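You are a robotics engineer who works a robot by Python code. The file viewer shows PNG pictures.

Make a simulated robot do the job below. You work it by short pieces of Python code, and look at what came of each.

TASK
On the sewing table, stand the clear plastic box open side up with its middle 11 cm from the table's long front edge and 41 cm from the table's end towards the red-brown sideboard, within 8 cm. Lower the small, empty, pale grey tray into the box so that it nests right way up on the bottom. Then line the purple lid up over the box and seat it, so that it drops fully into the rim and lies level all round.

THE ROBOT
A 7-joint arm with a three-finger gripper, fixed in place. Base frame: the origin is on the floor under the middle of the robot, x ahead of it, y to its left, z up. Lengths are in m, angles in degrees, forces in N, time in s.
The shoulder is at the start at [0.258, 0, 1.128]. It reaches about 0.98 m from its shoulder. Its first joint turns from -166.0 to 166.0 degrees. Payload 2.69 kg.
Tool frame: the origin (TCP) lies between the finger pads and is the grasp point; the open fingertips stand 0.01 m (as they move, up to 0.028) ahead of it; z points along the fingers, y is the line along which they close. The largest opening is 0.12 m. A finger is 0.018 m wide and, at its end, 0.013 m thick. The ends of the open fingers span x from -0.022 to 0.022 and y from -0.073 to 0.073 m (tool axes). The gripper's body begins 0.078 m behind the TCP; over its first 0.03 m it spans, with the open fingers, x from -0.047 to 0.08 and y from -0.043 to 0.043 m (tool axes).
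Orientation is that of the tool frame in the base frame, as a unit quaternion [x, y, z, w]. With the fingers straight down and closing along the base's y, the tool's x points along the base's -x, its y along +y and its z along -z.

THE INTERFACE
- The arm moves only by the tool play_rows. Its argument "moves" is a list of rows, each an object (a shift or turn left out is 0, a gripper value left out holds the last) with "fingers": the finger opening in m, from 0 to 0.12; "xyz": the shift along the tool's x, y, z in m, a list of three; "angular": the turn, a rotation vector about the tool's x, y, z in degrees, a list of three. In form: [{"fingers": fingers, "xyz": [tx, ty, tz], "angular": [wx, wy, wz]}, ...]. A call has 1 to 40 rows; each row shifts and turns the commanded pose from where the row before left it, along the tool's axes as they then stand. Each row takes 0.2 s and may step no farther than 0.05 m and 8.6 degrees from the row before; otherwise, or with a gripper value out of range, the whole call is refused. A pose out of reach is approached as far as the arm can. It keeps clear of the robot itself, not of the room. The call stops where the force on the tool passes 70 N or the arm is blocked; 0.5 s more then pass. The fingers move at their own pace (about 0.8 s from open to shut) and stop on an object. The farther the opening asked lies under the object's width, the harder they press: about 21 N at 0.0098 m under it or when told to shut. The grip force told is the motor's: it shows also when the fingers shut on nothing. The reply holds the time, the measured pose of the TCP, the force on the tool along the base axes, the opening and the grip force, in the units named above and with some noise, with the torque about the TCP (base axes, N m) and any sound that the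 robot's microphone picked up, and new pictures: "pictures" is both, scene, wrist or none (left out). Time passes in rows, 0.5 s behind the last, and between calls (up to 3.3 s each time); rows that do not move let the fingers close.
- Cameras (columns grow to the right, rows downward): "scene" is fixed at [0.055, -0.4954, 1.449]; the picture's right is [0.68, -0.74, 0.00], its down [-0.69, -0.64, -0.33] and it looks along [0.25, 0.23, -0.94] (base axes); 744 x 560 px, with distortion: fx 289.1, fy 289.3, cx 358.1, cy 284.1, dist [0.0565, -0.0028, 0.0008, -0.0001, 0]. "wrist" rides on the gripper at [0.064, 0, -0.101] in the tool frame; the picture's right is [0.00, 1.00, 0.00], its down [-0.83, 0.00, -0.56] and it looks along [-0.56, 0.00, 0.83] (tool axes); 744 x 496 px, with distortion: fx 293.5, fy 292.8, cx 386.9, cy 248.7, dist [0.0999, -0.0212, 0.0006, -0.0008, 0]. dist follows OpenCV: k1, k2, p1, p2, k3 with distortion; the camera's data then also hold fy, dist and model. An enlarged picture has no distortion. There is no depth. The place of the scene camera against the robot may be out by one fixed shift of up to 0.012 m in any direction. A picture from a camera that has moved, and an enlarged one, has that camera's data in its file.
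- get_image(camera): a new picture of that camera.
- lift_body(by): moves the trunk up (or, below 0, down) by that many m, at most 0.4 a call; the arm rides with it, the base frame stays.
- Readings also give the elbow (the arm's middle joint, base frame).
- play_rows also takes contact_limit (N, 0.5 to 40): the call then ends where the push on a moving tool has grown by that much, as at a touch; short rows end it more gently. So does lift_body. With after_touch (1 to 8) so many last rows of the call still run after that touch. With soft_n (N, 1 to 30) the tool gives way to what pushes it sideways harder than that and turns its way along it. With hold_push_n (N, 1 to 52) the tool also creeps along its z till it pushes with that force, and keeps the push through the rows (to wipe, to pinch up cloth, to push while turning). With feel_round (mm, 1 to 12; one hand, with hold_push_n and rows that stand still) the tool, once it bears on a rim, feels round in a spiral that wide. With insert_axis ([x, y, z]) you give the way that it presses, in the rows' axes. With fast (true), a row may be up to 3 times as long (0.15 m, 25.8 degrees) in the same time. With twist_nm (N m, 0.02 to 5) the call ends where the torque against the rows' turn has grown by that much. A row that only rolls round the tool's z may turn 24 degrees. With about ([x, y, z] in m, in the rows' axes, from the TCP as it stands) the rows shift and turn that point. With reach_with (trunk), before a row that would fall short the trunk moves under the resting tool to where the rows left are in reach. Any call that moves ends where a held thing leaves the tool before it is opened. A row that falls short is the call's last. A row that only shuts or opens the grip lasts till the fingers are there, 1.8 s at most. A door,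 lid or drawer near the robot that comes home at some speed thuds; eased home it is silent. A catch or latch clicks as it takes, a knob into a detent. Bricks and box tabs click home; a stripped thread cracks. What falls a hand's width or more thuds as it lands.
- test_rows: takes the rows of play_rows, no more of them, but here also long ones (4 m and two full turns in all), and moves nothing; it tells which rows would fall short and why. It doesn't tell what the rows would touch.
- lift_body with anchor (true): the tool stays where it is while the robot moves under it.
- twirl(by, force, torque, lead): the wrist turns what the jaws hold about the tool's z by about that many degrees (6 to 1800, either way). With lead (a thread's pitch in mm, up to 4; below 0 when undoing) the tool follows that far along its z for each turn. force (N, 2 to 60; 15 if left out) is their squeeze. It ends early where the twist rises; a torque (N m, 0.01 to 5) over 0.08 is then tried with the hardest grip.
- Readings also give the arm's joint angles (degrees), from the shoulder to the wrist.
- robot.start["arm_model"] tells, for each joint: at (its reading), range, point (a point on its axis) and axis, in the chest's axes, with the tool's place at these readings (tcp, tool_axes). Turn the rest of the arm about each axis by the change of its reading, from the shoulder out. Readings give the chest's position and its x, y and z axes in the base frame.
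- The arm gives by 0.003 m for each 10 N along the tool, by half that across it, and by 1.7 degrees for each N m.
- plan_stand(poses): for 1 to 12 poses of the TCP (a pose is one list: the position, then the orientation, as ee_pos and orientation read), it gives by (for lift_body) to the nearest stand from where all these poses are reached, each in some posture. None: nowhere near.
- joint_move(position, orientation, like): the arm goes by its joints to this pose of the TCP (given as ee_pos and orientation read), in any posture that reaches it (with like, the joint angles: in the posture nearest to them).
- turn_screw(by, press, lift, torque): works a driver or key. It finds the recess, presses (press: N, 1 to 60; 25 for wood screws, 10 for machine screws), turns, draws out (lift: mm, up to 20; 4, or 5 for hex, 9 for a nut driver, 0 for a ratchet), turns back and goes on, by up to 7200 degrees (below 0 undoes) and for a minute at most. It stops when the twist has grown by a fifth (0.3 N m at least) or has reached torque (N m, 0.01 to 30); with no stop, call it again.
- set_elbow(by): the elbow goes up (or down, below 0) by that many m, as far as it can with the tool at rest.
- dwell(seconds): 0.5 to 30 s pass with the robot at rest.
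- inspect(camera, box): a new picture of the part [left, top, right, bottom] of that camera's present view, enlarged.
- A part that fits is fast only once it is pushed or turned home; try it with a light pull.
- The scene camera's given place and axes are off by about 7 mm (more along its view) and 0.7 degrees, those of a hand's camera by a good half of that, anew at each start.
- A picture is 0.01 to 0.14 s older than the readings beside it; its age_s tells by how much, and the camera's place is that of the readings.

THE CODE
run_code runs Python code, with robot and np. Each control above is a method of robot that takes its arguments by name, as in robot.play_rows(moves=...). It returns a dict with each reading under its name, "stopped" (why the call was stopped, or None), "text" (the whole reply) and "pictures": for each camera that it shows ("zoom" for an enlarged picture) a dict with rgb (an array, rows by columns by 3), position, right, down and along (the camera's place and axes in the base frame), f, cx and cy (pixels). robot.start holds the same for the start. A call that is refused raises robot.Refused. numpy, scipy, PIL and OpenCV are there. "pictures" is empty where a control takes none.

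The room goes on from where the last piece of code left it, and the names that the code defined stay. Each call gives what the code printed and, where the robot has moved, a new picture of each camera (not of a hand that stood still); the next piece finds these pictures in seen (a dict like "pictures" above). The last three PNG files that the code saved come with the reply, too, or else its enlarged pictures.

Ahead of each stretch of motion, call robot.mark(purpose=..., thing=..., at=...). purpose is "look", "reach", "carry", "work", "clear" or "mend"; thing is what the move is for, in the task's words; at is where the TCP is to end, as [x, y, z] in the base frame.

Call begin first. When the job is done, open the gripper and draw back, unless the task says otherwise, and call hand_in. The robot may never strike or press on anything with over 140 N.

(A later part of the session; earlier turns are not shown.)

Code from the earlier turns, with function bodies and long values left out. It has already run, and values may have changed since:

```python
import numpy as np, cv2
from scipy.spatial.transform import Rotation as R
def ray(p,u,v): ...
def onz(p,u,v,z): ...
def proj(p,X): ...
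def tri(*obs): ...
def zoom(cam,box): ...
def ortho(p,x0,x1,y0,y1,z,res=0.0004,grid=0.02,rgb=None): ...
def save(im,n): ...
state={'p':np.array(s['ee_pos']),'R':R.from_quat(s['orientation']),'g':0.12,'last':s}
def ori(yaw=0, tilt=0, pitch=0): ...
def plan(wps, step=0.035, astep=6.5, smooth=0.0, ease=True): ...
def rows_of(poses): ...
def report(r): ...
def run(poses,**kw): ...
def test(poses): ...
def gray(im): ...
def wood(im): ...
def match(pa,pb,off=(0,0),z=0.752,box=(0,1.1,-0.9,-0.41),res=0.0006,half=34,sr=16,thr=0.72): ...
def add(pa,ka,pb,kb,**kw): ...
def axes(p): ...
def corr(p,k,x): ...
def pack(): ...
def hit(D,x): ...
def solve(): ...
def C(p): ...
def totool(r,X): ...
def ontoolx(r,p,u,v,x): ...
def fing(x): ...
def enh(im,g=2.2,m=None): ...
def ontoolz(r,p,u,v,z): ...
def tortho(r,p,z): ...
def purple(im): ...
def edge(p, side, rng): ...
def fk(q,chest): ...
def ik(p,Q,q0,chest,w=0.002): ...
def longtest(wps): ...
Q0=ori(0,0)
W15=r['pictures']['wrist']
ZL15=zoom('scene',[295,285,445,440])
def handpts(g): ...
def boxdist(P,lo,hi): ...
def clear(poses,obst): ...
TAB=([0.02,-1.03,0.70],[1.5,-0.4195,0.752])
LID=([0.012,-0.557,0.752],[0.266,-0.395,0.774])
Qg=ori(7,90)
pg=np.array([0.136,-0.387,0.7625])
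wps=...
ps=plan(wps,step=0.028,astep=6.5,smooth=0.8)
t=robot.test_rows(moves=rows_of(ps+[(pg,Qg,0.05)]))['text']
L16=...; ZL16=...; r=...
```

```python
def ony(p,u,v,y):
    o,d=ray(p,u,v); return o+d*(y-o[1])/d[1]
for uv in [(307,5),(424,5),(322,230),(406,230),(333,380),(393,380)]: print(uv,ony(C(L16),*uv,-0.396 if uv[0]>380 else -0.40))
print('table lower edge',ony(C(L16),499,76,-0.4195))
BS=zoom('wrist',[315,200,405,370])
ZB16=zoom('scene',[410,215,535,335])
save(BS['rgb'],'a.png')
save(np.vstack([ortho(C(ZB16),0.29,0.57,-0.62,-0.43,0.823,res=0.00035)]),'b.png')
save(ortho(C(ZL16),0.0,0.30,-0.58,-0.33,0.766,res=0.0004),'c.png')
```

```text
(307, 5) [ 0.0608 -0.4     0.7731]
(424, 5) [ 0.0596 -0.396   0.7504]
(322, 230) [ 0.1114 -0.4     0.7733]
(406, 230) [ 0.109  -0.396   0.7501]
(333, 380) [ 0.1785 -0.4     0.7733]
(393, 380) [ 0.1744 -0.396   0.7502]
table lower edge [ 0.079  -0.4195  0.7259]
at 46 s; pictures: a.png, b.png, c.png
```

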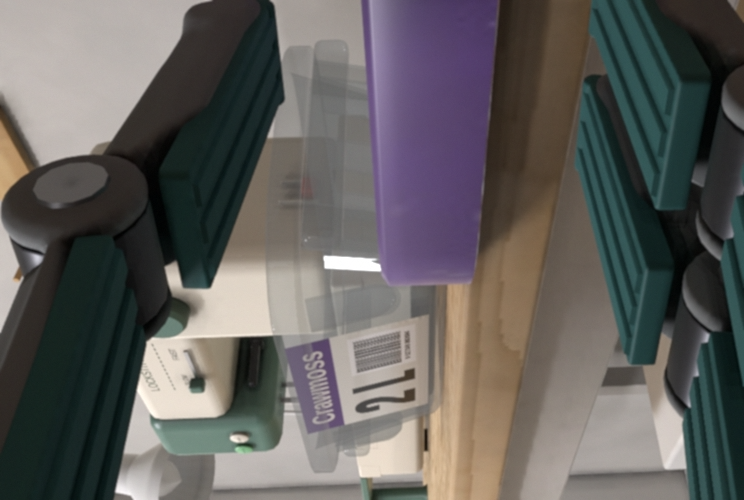

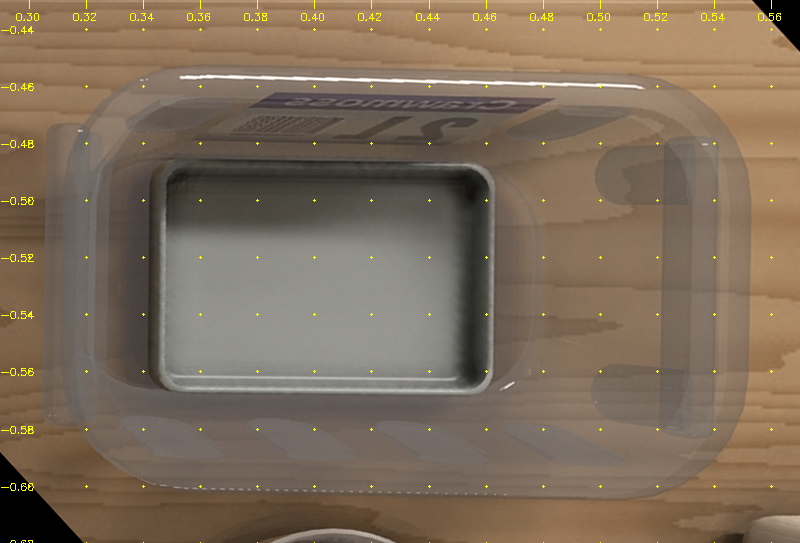

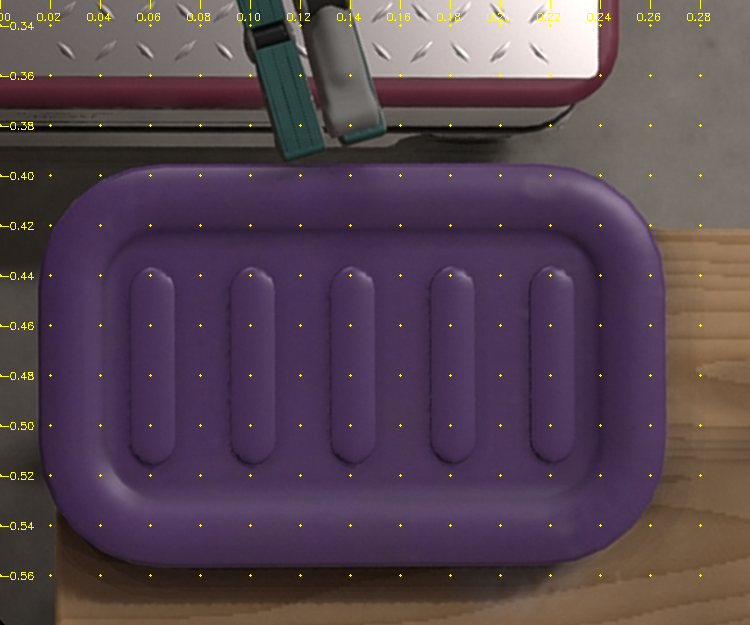

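```python
Qg=ori(7,90);pg=np.array([0.137,-0.3845,0.762])
ps=plan([(pg,Qg,0.04)],step=0.011,astep=4)
t=robot.test_rows(moves=rows_of(ps))['text'];print(t)
r=run(ps,pictures='both')
r17=r;W17=r['pictures']['wrist']
ZL17=zoom('scene',[295,280,435,425])
save(ortho(C(ZL17),0.0,0.30,-0.58,-0.33,0.766,res=0.0004),'c.png')
```

```text
every row is in reach
err mm [-0.7  0.7 -0.1] deg [ 0.4144 -0.1371  0.1375]
{'stopped': None, 'clock': 47.2, 'ee_pos': [0.1363, -0.3838, 0.7619], 'ft_force': [-0.2, 0.4, 0.7], 'moment': [0.01, -0.02, -0.02], 'finger_gap': 0.0399, 'gripper_force': 0.1, 'joint angles': [152.7, 95.0, 10.6, 123.1, -68.4, -93.7, -129.0]}
at 47 s; pictures: scene, wrist, c.png
```

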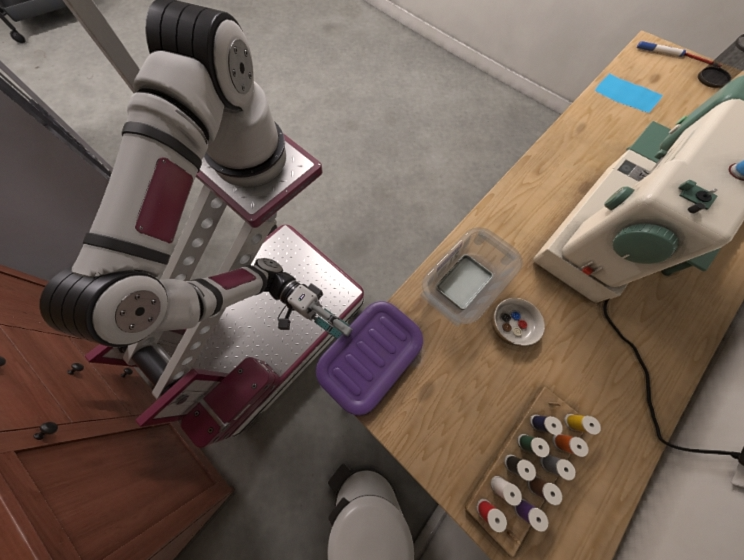

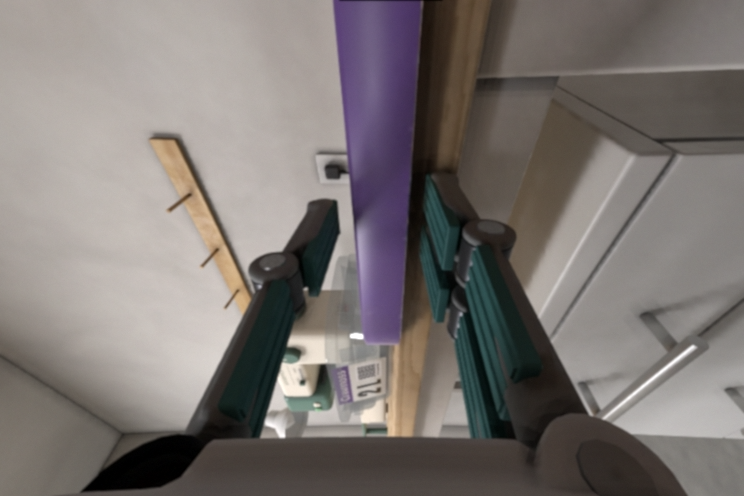

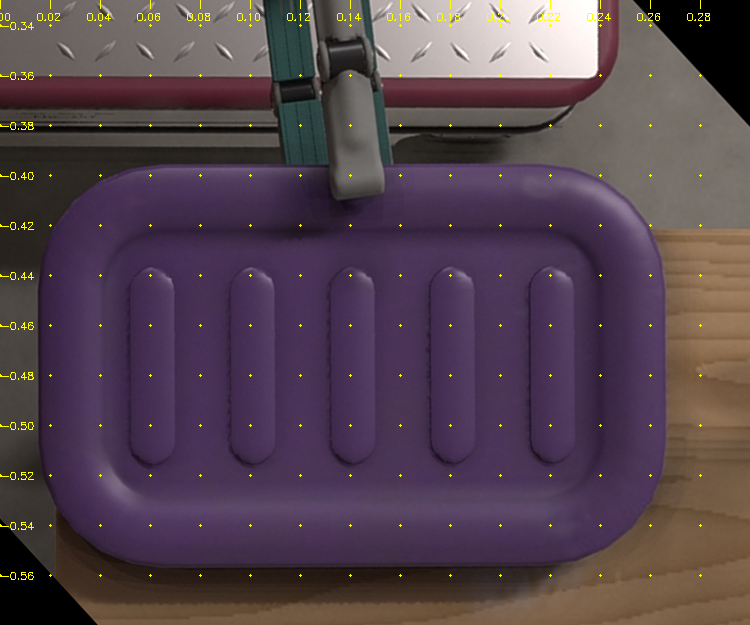

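```python
r=run([(pg,Qg,0.0)],pictures='wrist')
r18=r;W18=r['pictures']['wrist']
if 0.015<r['finger_gap']<0.03:
    robot.mark(purpose='carry',thing='purple lid',at=[0.43,-0.437,0.845])
    ps=plan([(pg+[0.0,-0.012,0.045],Qg,0.0)],step=0.014)
    r=run(ps,pictures='both')
    r19=r;W19=r['pictures']['wrist']
    ZL19=zoom('scene',[295,280,445,435])
    L19=zoom('wrist',[270,0,500,400])
    save(ortho(C(ZL19),0.0,0.30,-0.59,-0.34,r['ee_pos'][2]+0.004,res=0.0004),'c.png');save(L19['rgb'],'a.png')
```

```text
err mm [-0.9  0.   1.1] deg [ 0.2477 -0.0661  0.2184]
{'stopped': None, 'clock': 47.7, 'ee_pos': [0.1361, -0.3845, 0.7631], 'ft_force': [0.9, -0.7, 0.2], 'moment': [-0.11, -0.05, 0.02], 'finger_gap': 0.0239, 'gripper_force': 20.6, 'joint angles': [152.7, 95.0, 10.6, 123.1, -68.4, -93.7, -129.1]}
err mm [ 0.7 -0.9  0.1] deg [0.0809 0.0049 0.2993]
{'stopped': None, 'clock': 49.3, 'ee_pos': [0.1377, -0.3974, 0.8071], 'ft_force': [-0.1, 1.1, -0.6], 'moment': [0.1, 0.0, -0.02], 'finger_gap': 0.0232, 'gripper_force': 21.0, 'joint angles': [151.9, 88.6, 12.6, 129.1, -65.6, -93.4, -129.3]}
at 49 s; pictures: scene, wrist, c.png, a.png
```

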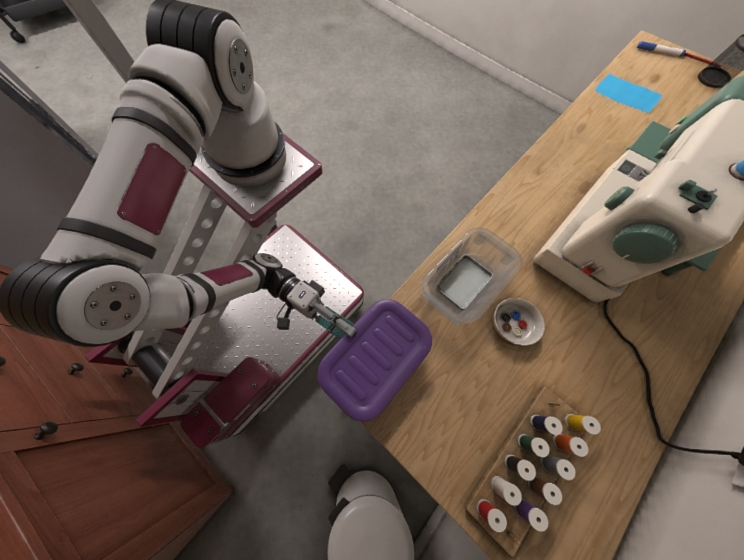

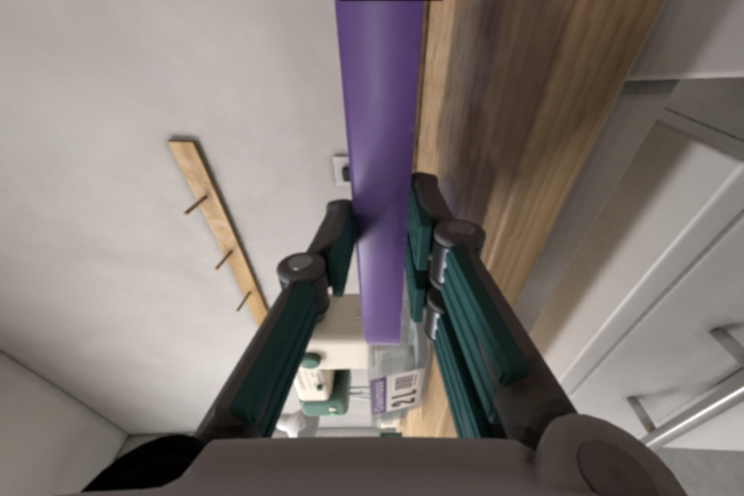

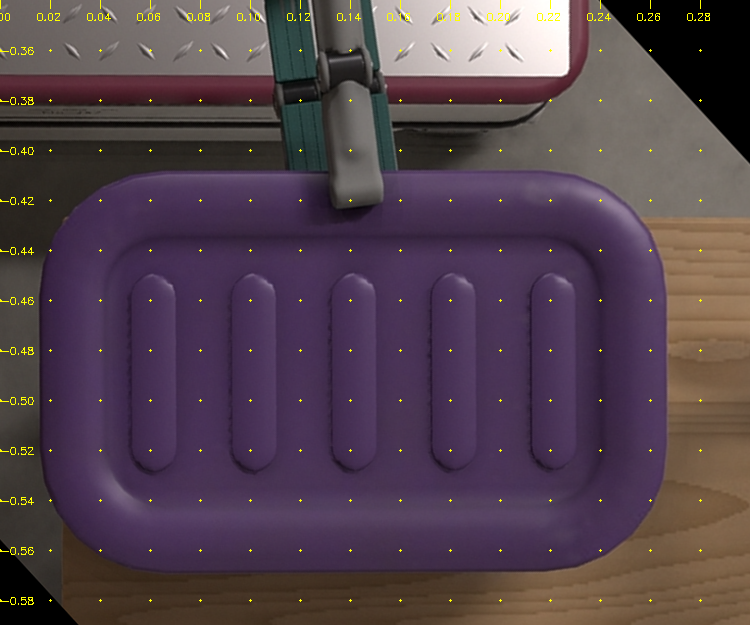

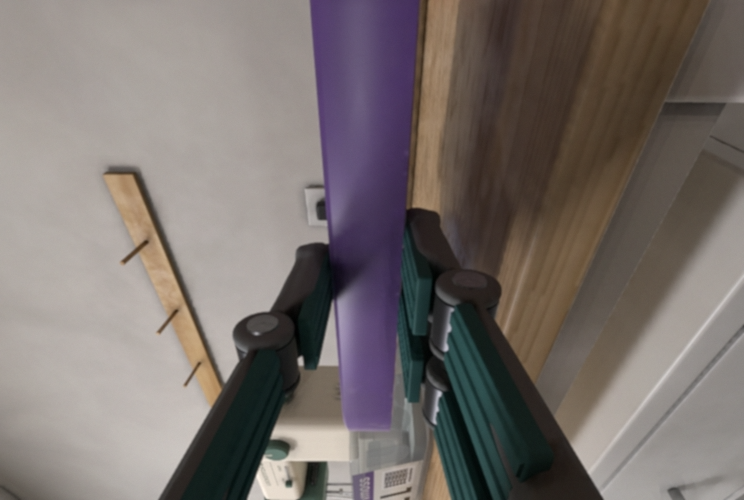

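```python
Qs=ori(6,90)
ps=plan([([0.155,-0.41,0.862],Qg,0.0),([0.40,-0.438,0.866],Qs,0.0),([0.4325,-0.439,0.860],Qs,0.0)],step=0.025,smooth=0.9)
t=robot.test_rows(moves=rows_of(ps+[(np.array([0.4325,-0.439,0.851]),ori(6,80),0),(np.array([0.4325,-0.425,0.851]),ori(6,80),0),(np.array([0.4325,-0.425,0.81]),ori(6,85),0),(np.array([0.4325,-0.405,0.81]),ori(6,85),0)]))['text'];print(t)
print([p.round(3) for p,_,_ in ps[:6]])
if 'every row' in t:
    r=run(ps,pictures='both')
    r20=r;W20=r['pictures']['wrist']
    ZB20=zoom('scene',[405,205,545,340])
    L20=zoom('wrist',[290,0,620,420])
    save(ortho(C(ZB20),0.28,0.58,-0.63,-0.40,r['ee_pos'][2]+0.004,res=0.0004),'c.png');save(L20['rgb'],'a.png')
```

```text
every row is in reach
[array([ 0.14 , -0.399,  0.817]), array([ 0.146, -0.403,  0.835]), array([ 0.156, -0.408,  0.854]), array([ 0.173, -0.412,  0.862]), array([ 0.197, -0.415,  0.863]), array([ 0.22 , -0.417,  0.863])]
err mm [-0.7  0.9 -0.5] deg [0.4813 0.1064 0.4046]
{'stopped': None, 'clock': 52.9, 'ee_pos': [0.4318, -0.4381, 0.8595], 'ft_force': [0.4, 0.0, -0.7], 'moment': [0.07, -0.02, -0.01], 'finger_gap': 0.0232, 'gripper_force': 20.7, 'joint angles': [120.0, 106.4, 46.0, 134.8, -37.6, -110.7, -162.7]}
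at 53 s; pictures: scene, wrist, c.png, a.png
```

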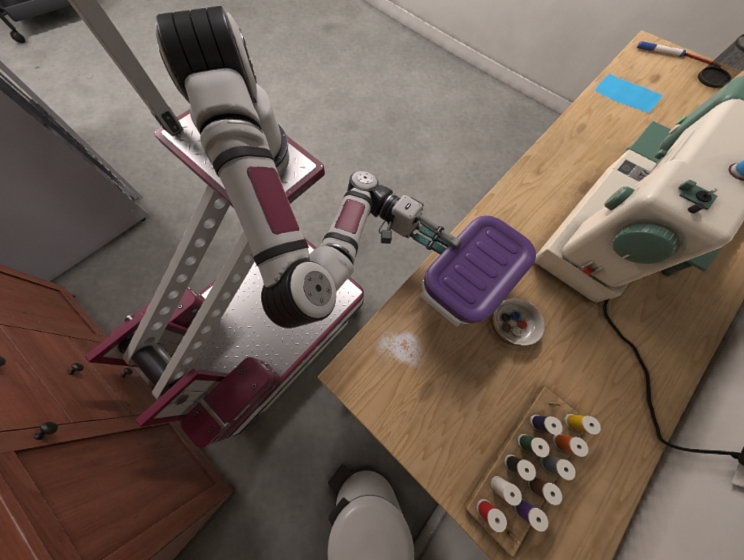

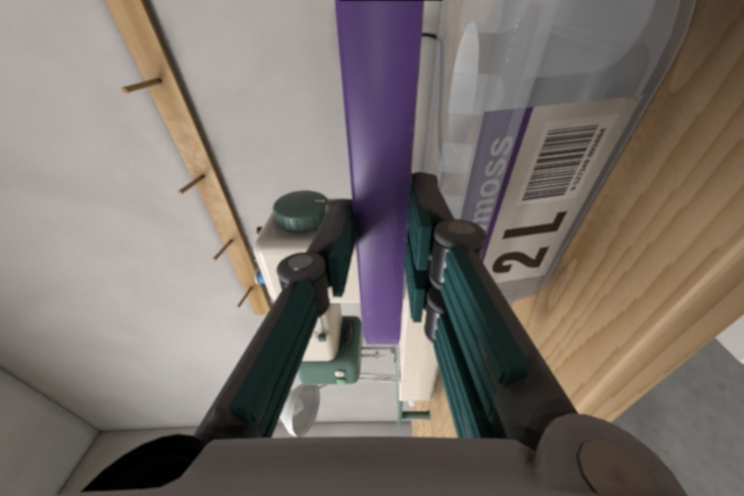

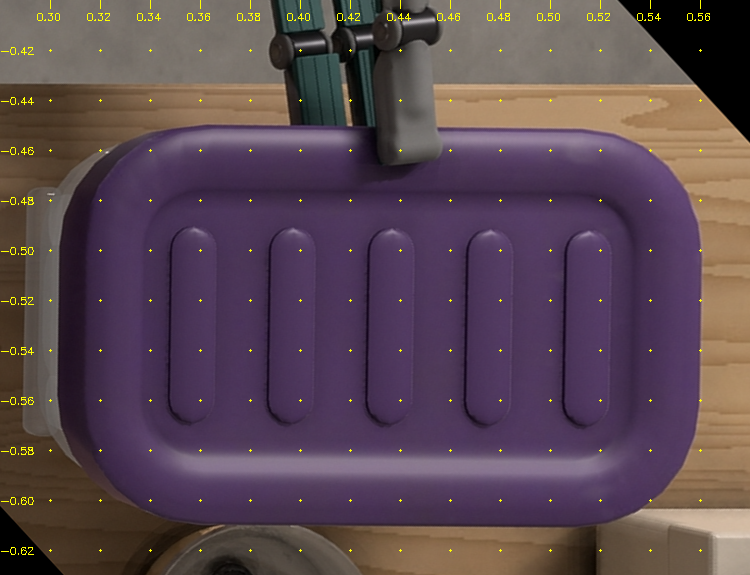

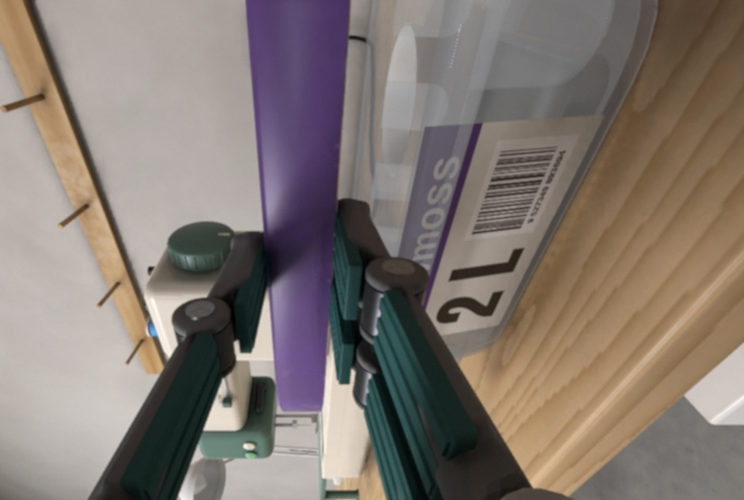

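```python
def orthoY(p,x0,x1,z0,z1,y,res=0.00025,grid=0.01):
    q=dict(p);T=np.array([[1,0,0],[0,0,1],[0,-1,0.]])
    for k in('position','right','down','along'): q[k]=T@np.array(q[k])
    return ortho(q,x0,x1,z0,z1,-y,res,grid)
E20=zoom('wrist',[400,0,560,200])
P20=zoom('scene',[370,322,432,376])
save(orthoY(C(L20),0.32,0.52,0.74,0.89,-0.453),'a.png')
save(E20['rgb'],'b.png');save(P20['rgb'],'c.png')
print(r20['text'])
```

```text
clock: 52.9
ee_pos: [0.4318, -0.4381, 0.8595]
orientation: [-0.04, 0.709, -0.703, 0.039]
ft_force: [0.4, 0.0, -0.7]
moment: [0.07, -0.02, -0.01]
finger_gap: 0.0232
gripper_force: 20.7
joint angles: [120.0, 106.4, 46.0, 134.8, -37.6, -110.7, -162.7]
elbow: [0.1013, -0.3315, 0.985]
joints allow a turn about the tool's z of: [340.0, -10.0]
trunk travel left (down, up): [-0.425, 0.161]
chest position: [0.2641, 0.0007, 1.1181]
chest axes: [[1.0, 0.0, -0.0005], [0.0, 1.0, 0.0007], [0.0005, -0.0007, 1.0]]
at 53 s; pictures: a.png, b.png, c.png
```

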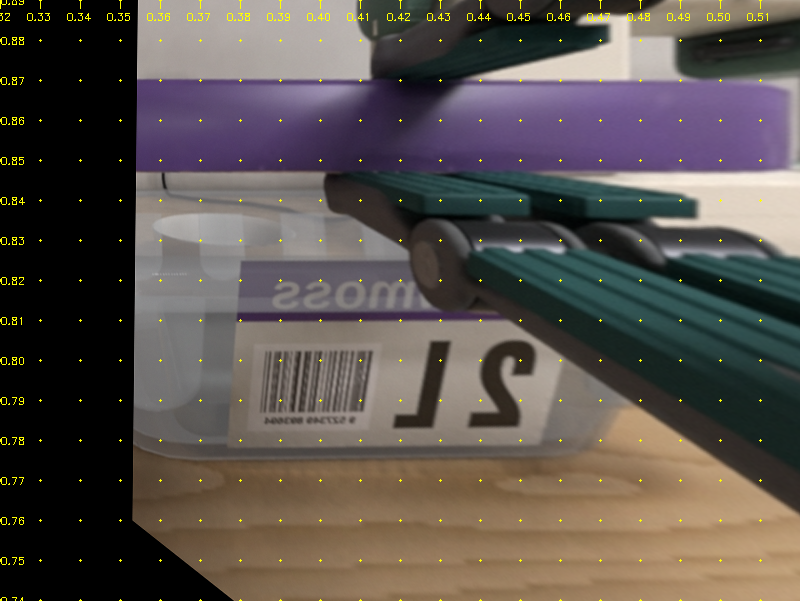

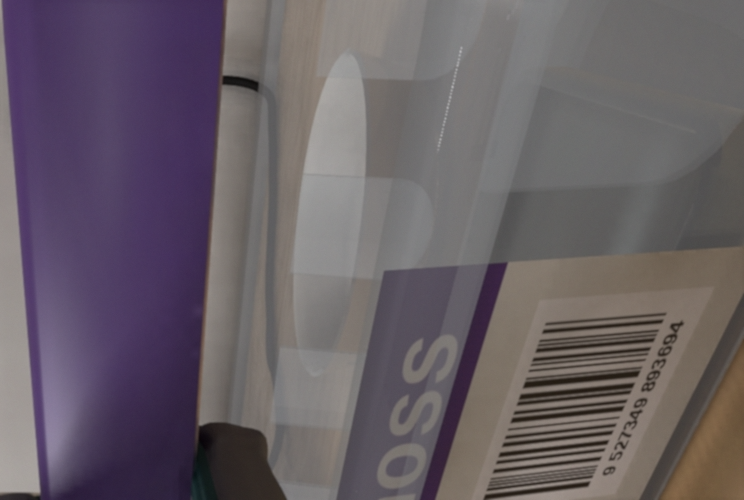

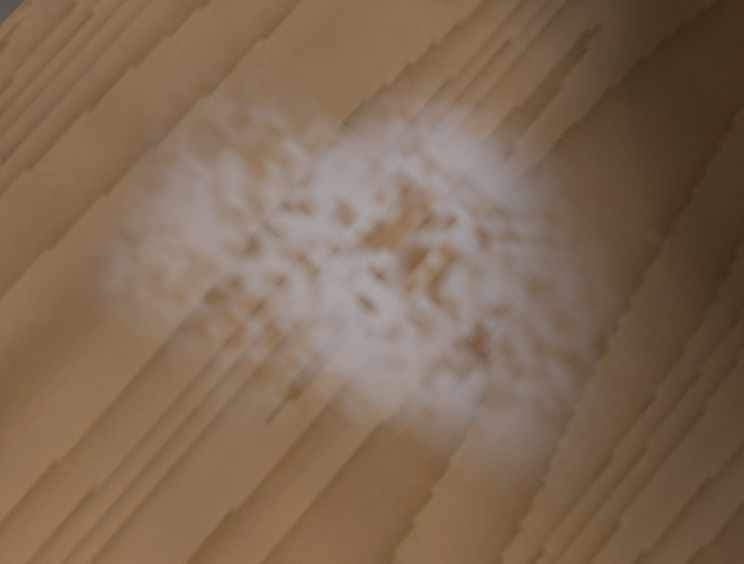

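```python
ax=R.from_euler('z',-1.2,degrees=True).apply([1,0,0])
Qs=ori(5.5,90)
def lidQ(th): return R.from_rotvec(ax*np.radians(th))*Qs
pa=np.array([0.4335,-0.4435,0.8575])
ps=plan([(np.array([0.4335,-0.4425,0.859]),lidQ(4),0.0),(pa,lidQ(12.5),0.0)],step=0.003,astep=1.6,ease=False)
t=robot.test_rows(moves=rows_of(ps+[(pa+[0,0.016,0],lidQ(12.5),0.03),(pa+[0,0.016,-0.04],lidQ(5),0.03),(pa+[0,0.04,-0.04],lidQ(5),0.03)]))['text'];print(t)
if 'every row' in t:
    robot.mark(purpose='carry',thing='purple lid',at=list(map(float,pa)))
    r=run(ps,contact_limit=3,pictures='both')
    r21=r;W21=r['pictures']['wrist']
    ZB21=zoom('scene',[405,205,545,340])
    L21=zoom('wrist',[290,0,620,420])
    save(ortho(C(ZB21),0.28,0.58,-0.63,-0.40,0.845,res=0.0004),'c.png');save(L21['rgb'],'a.png');save(ZB21['rgb'],'b.png')
```

```text
every row is in reach
err mm [1.3 0.7 0.9] deg [-2.1592 -0.2181  0.0051]
{'stopped': "stopped in row 8: the force on the tool changed by as much as was asked; the commanded pose now lies on the row's line, as far along as the tool got", 'clock': 55.1, 'ee_pos': [0.4348, -0.4428, 0.8584], 'ft_force': [-0.2, -0.9, -1.2], 'moment': [0.07, -0.03, 0.04], 'finger_gap': 0.0232, 'gripper_force': 21.2, 'joint angles': [117.5, 101.8, 49.8, 137.4, -21.5, -109.8, -157.2]}
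  > stopped in row 8: the force on the tool changed by as much as was asked; the commanded pose now lies on the row's line, as far along as the tool got
at 55 s; pictures: scene, wrist, c.png, a.png, b.png
```

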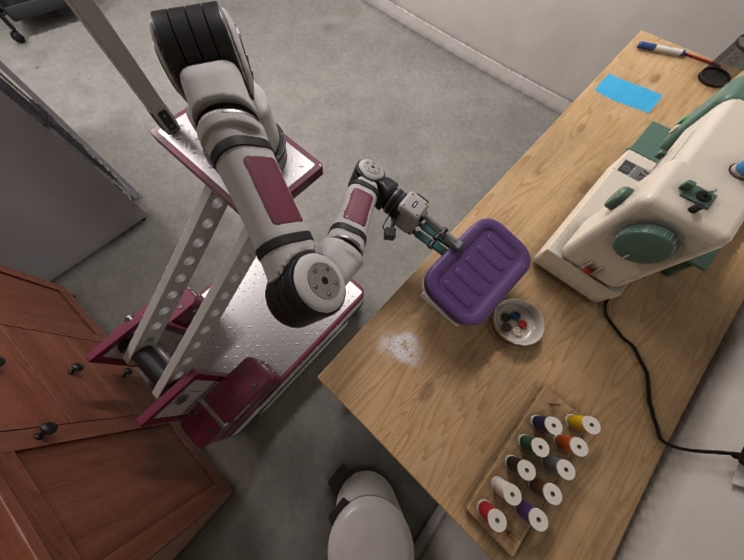

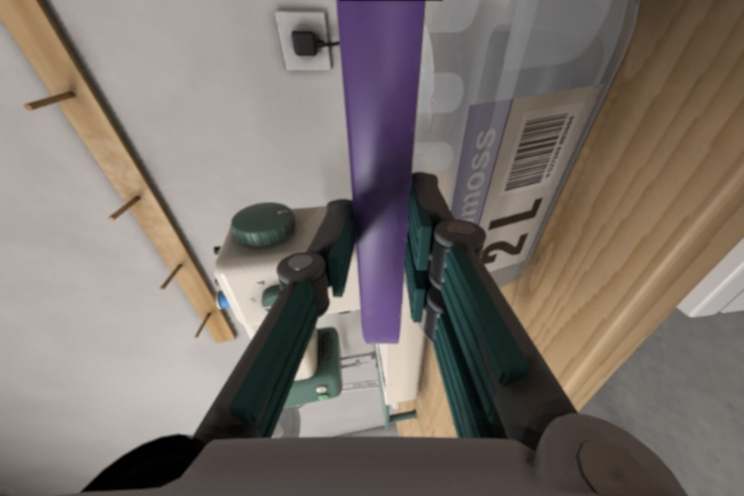

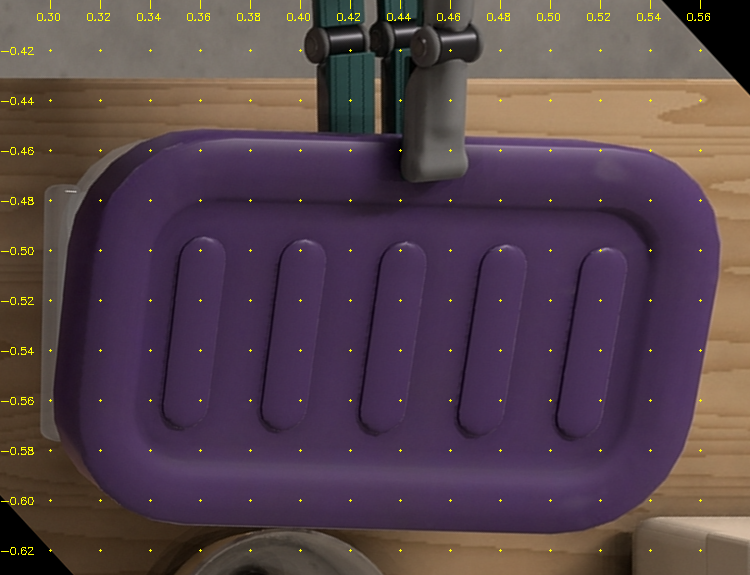

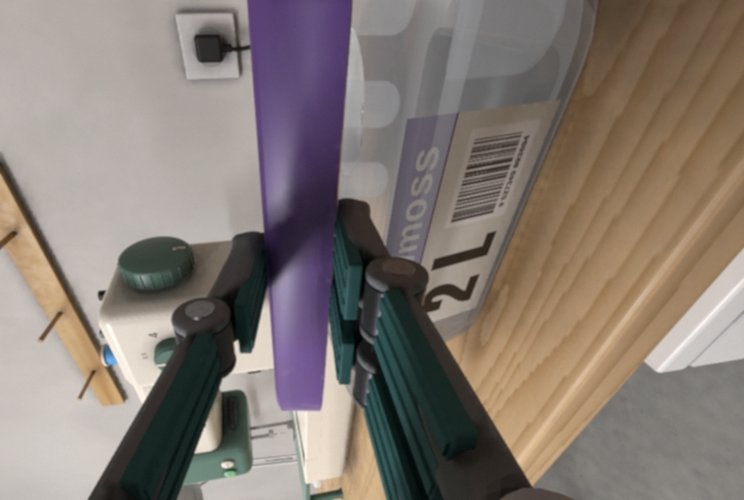

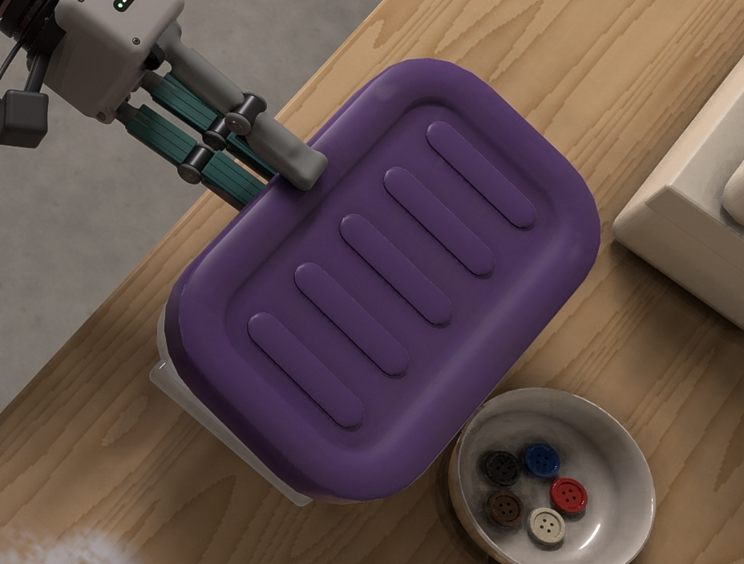

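```python
Qh=lidQ(10.4)
ph=state['p']+Qh.apply([0,-0.004,0])
robot.mark(purpose='work',thing='purple lid',at=list(map(float,ph)))
r=run([((state['p']+ph)/2,Qh,0.026),(ph,Qh,0.031)],pictures='both')
r22=r;W22=r['pictures']['wrist']
ZB22=zoom('scene',[405,205,545,340])
L22=zoom('wrist',[290,0,620,420])
save(ortho(C(ZB22),0.28,0.58,-0.63,-0.40,0.845,res=0.0004),'c.png');save(L22['rgb'],'a.png')
save(orthoY(C(L22),0.32,0.52,0.74,0.89,-0.453),'b.png')
```

```text
err mm [-1.6849 -0.5781 -0.4343] deg [0.7955 0.5861 0.0926]
{'stopped': None, 'clock': 56.6, 'ee_pos': [0.4331, -0.4441, 0.8619], 'ft_force': [0.4, 0.6, -0.4], 'moment': [-0.02, -0.01, 0.01], 'finger_gap': 0.0309, 'gripper_force': 0.0, 'joint angles': [114.6, 103.1, 49.6, 134.6, -20.2, -110.2, -156.4]}
at 57 s; pictures: scene, wrist, c.png, a.png, b.png
```

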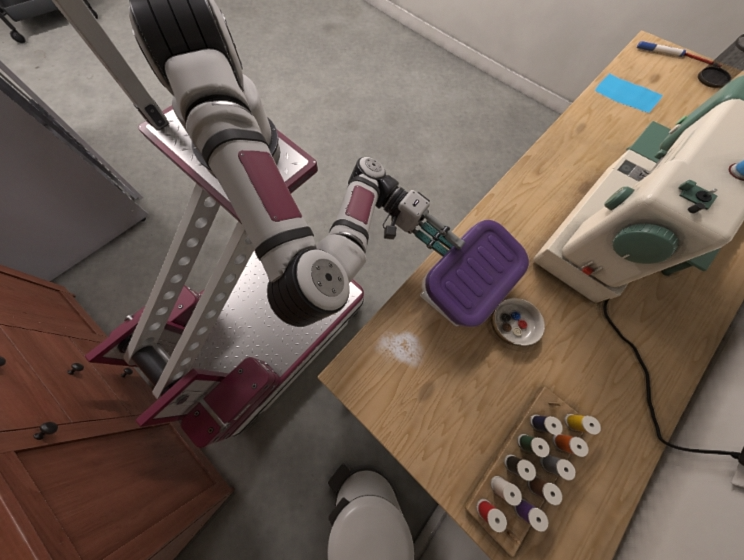

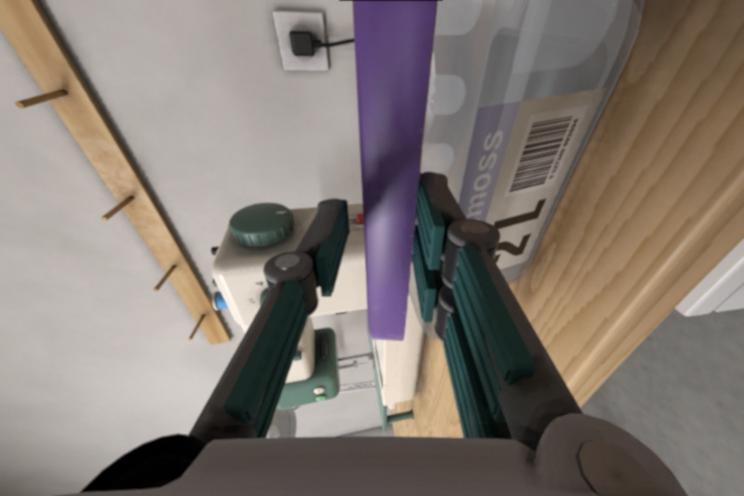

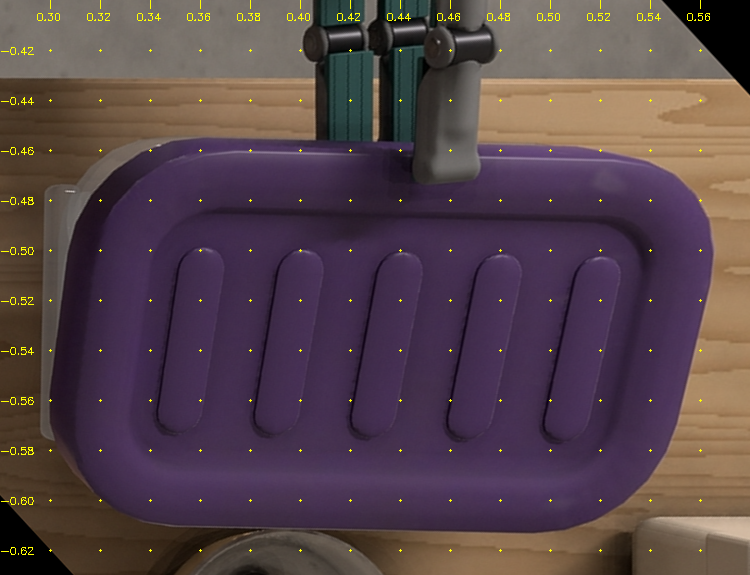

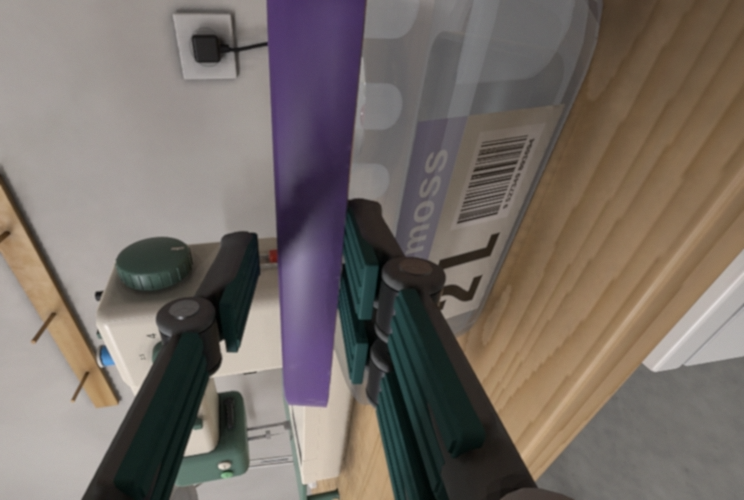

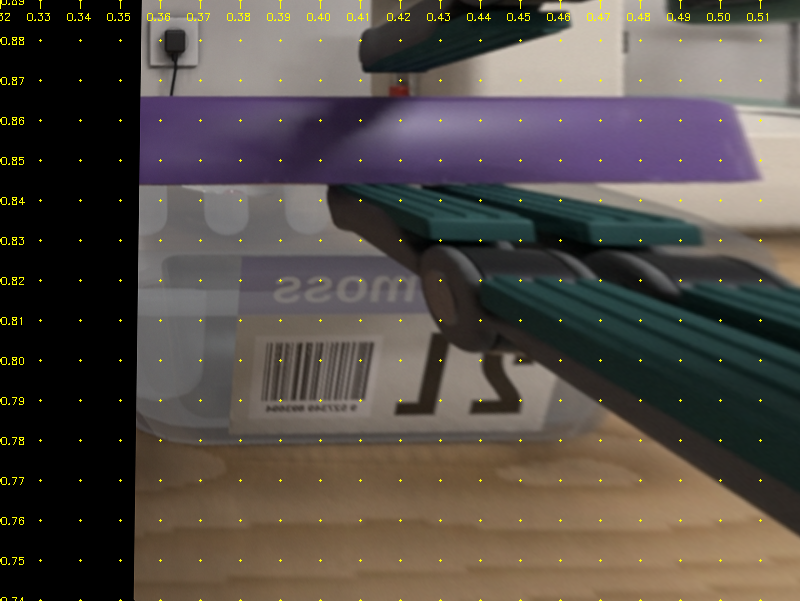

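```python
p1=np.array([0.4345,-0.4265,0.8612])
robot.mark(purpose='work',thing='purple lid',at=[0.4345,-0.420,0.828])
ps=plan([(p1,Qh,0.031)],step=0.0035,ease=False)
r=run(ps,pictures='both')
r23=r;W23=r['pictures']['wrist']
ZB23=zoom('scene',[405,205,545,340])
L23=zoom('wrist',[290,0,620,420])
ZF=zoom('scene',[425,220,485,275])
save(ortho(C(ZB23),0.28,0.58,-0.63,-0.40,0.845,res=0.0004),'c.png');save(L23['rgb'],'a.png');save(ZF['rgb'],'b.png')
```

```text
err mm [-1.7 -0.1  0.7] deg [0.7988 0.4982 0.1659]
{'stopped': None, 'clock': 57.8, 'ee_pos': [0.4328, -0.4266, 0.8619], 'ft_force': [0.7, -0.7, 0.4], 'moment': [0.01, 0.02, 0.01], 'finger_gap': 0.0309, 'gripper_force': 0.1, 'joint angles': [110.9, 102.5, 47.2, 135.2, -19.3, -114.4, -153.1]}
at 58 s; pictures: scene, wrist, c.png, a.png, b.png
```

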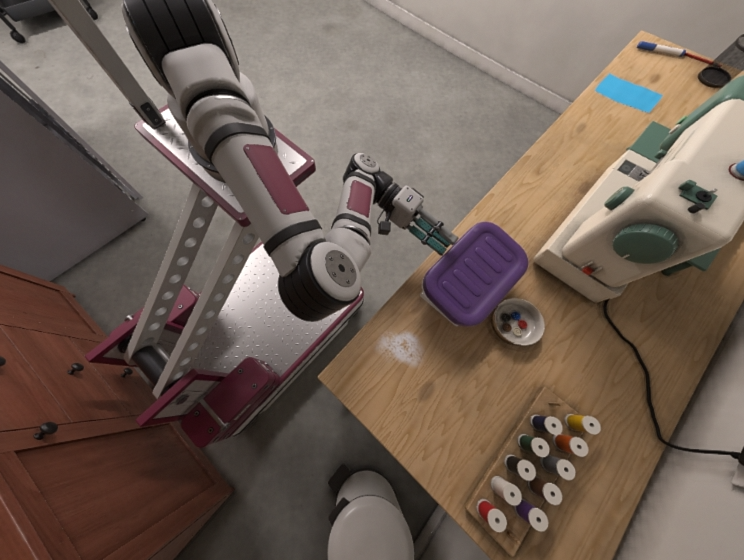

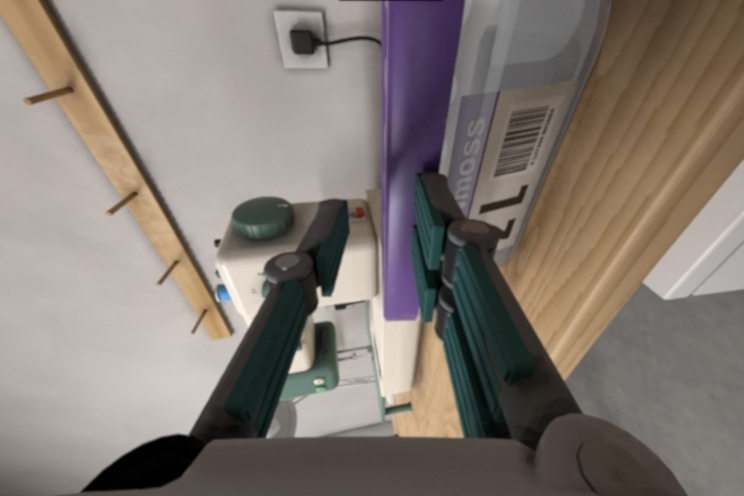

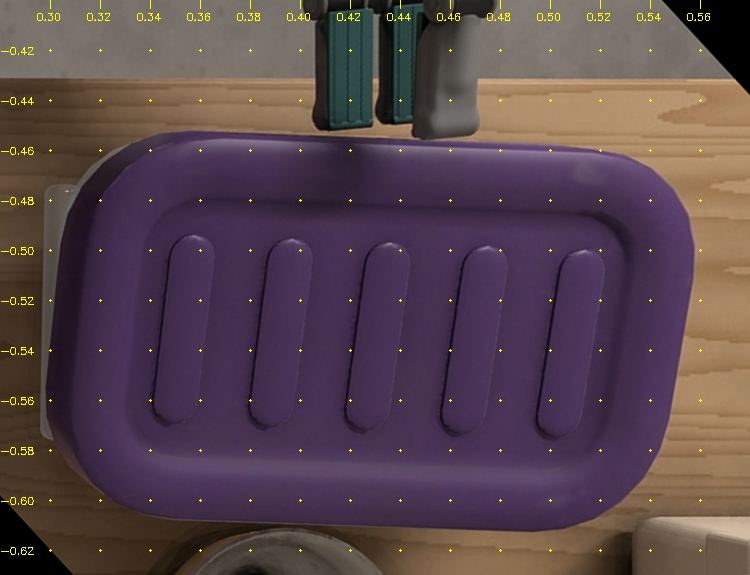

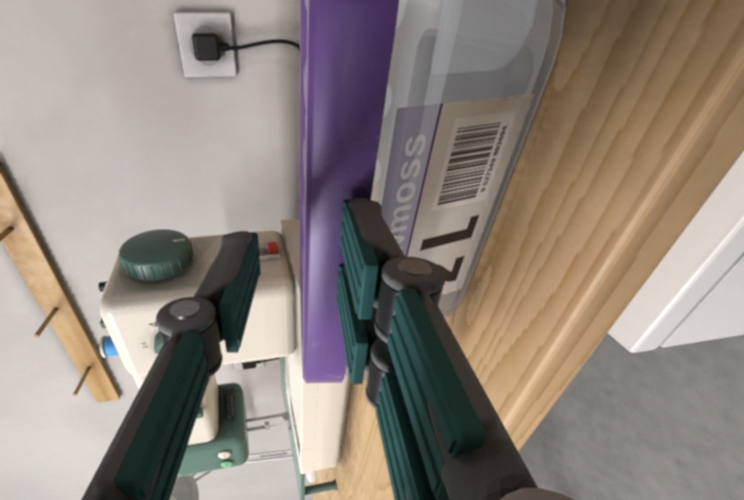

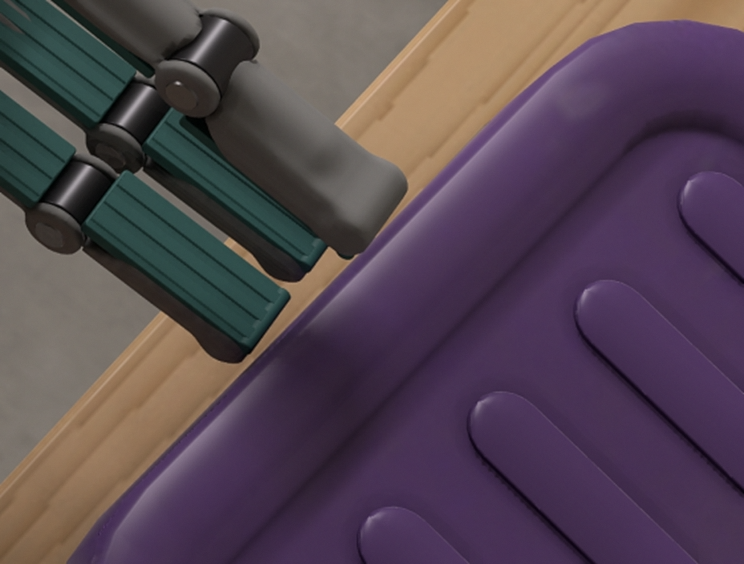

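```python
def ribs_fit(p,pts,z0):
    pass
save(orthoY(C(L23),0.32,0.52,0.76,0.89,-0.453),'b.png')
Qn=ori(-1.2,0)
wps=[([0.433,-0.424,0.885],ori(5,74),0.025),([0.433,-0.47,0.915],ori(3,52),0.012),([0.434,-0.60,0.905],ori(0,14),0.003),([0.436,-0.640,0.878],Qn,0.003),([0.436,-0.640,0.858],Qn,0.003)]
ps=plan(wps,step=0.028,astep=6.5,smooth=0.8)
LID2=([0.305,-0.615,0.80],[0.563,-0.453,0.852]);LID3=([0.305,-0.615,0.80],[0.563,-0.58,0.834]);MACH=([0.60,-0.82,0.75],[1.0,-0.62,1.1])
print(len(ps),clear(ps,[LID2,LID3,MACH]))
print(robot.test_rows(moves=rows_of(ps+[(np.array([0.436,-0.64,0.839]),Qn,0.003),(np.array([0.436,-0.62,0.839]),Qn,0.003)]))['text'])
q=np.array(r23['joint angles']);ch=np.array(r23['chest position'])
for i,(p,Q,g) in enumerate(ps):
    q,e=ik(p,Q,q,ch)
    if i%3==0 or i==len(ps)-1: print(i,q.round(0),round(e,3),'elbow',fk(q,ch)[2][3])
```

```text
16 [[2.9, 131.2, 224.5], [3.8, 130.5, 221.3], [11.3, 124.5, 213.6], [19.3, 117.2, 205.4], [26.7, 110.1, 197.8], [29.5, 98.7, 188.8], [28.1, 83.3, 178.0], [26.5, 68.8, 163.8], [25.1, 56.6, 145.0], [24.0, 46.8, 130.3], [23.1, 41.2, 121.3], [19.6, 37.6, 118.8], [11.2, 29.2, 118.4], [3.8, 17.9, 118.1], [10.0, 11.2, 118.0], [10.0, 10.0, 118.0]]
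every row is in reach
0 [ 111.  102.   49.  137.  -16. -114. -154.] 0.0 elbow [ 0.1299 -0.3632  1.047 ]
3 [ 118.   98.   68.  139.   11. -104. -162.] 0.0 elbow [ 0.0935 -0.3588  1.0826]
6 [ 120.   94.   81.  128.   39.  -91. -172.] 0.0 elbow [ 0.0783 -0.3573  1.1179]
9 [  92.   49.   33.  108.   89.  -30. -172.] 0.155 elbow [ 0.2489 -0.3191  1.3837]
12 [  96.   57.   38.  100.   90.  -34. -172.] 6.804 elbow [ 0.2305 -0.3474  1.3383]
15 [  96.   63.   39.   94.   90.  -35. -172.] 9.236 elbow [ 0.2284 -0.3648  1.3012]
at 58 s; pictures: scene, wrist, b.png
```

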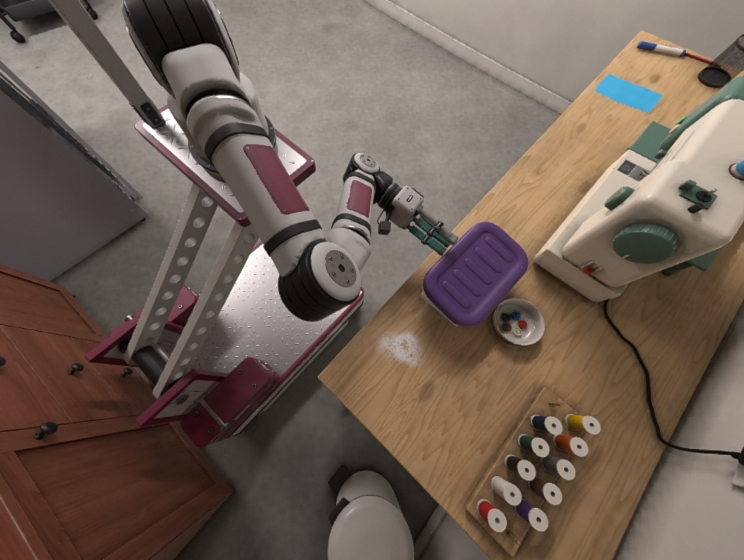

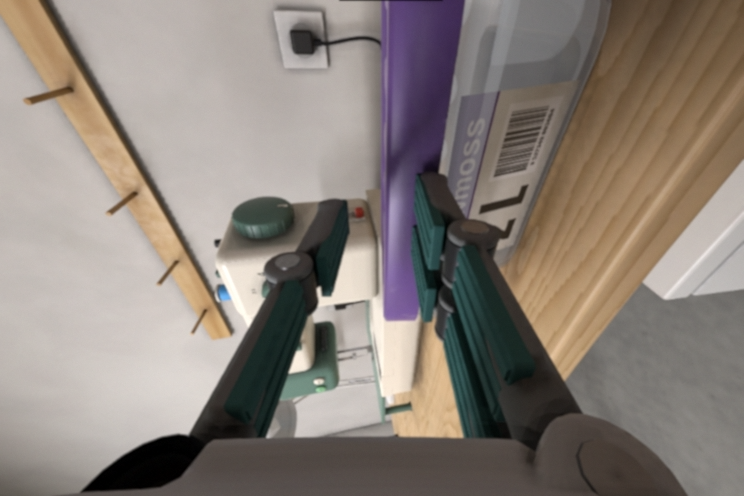

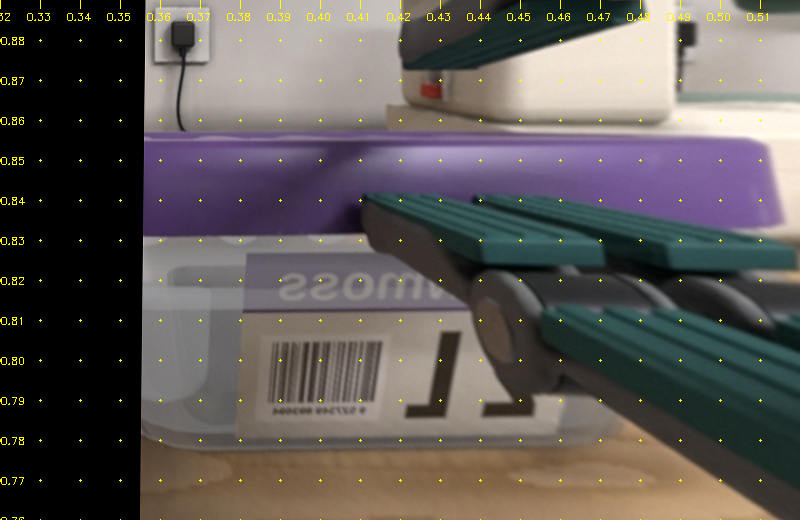

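```python
robot.mark(purpose='clear',thing='purple lid',at=[0.433,-0.418,0.88])
ps=plan([([0.4335,-0.419,0.864],ori(5,78),0.031),([0.433,-0.418,0.885],ori(5,72),0.031)],step=0.008,astep=3,ease=False,smooth=0.5)
t=robot.test_rows(moves=rows_of(ps))['text'];print(t)
r=run(ps,pictures='both')
r24=r;W24=r['pictures']['wrist']
ZB24=zoom('scene',[405,205,545,340])
L24=zoom('wrist',[330,0,660,420])
save(ortho(C(ZB24),0.28,0.58,-0.63,-0.40,0.826,res=0.0004),'c.png');save(L24['rgb'],'a.png')
save(orthoY(C(L24),0.32,0.52,0.76,0.89,-0.453),'b.png')
```

```text
every row is in reach
err mm [-0.4  0.4 -0.7] deg [0.8947 0.0702 0.5015]
{'stopped': None, 'clock': 59.1, 'ee_pos': [0.4326, -0.4176, 0.8843], 'ft_force': [0.5, 0.2, -0.6], 'moment': [-0.04, 0.0, -0.03], 'finger_gap': 0.0309, 'gripper_force': 0.1, 'joint angles': [111.1, 96.9, 53.1, 141.7, -5.0, -113.4, -152.3]}
at 59 s; pictures: scene, wrist, c.png, a.png, b.png
```

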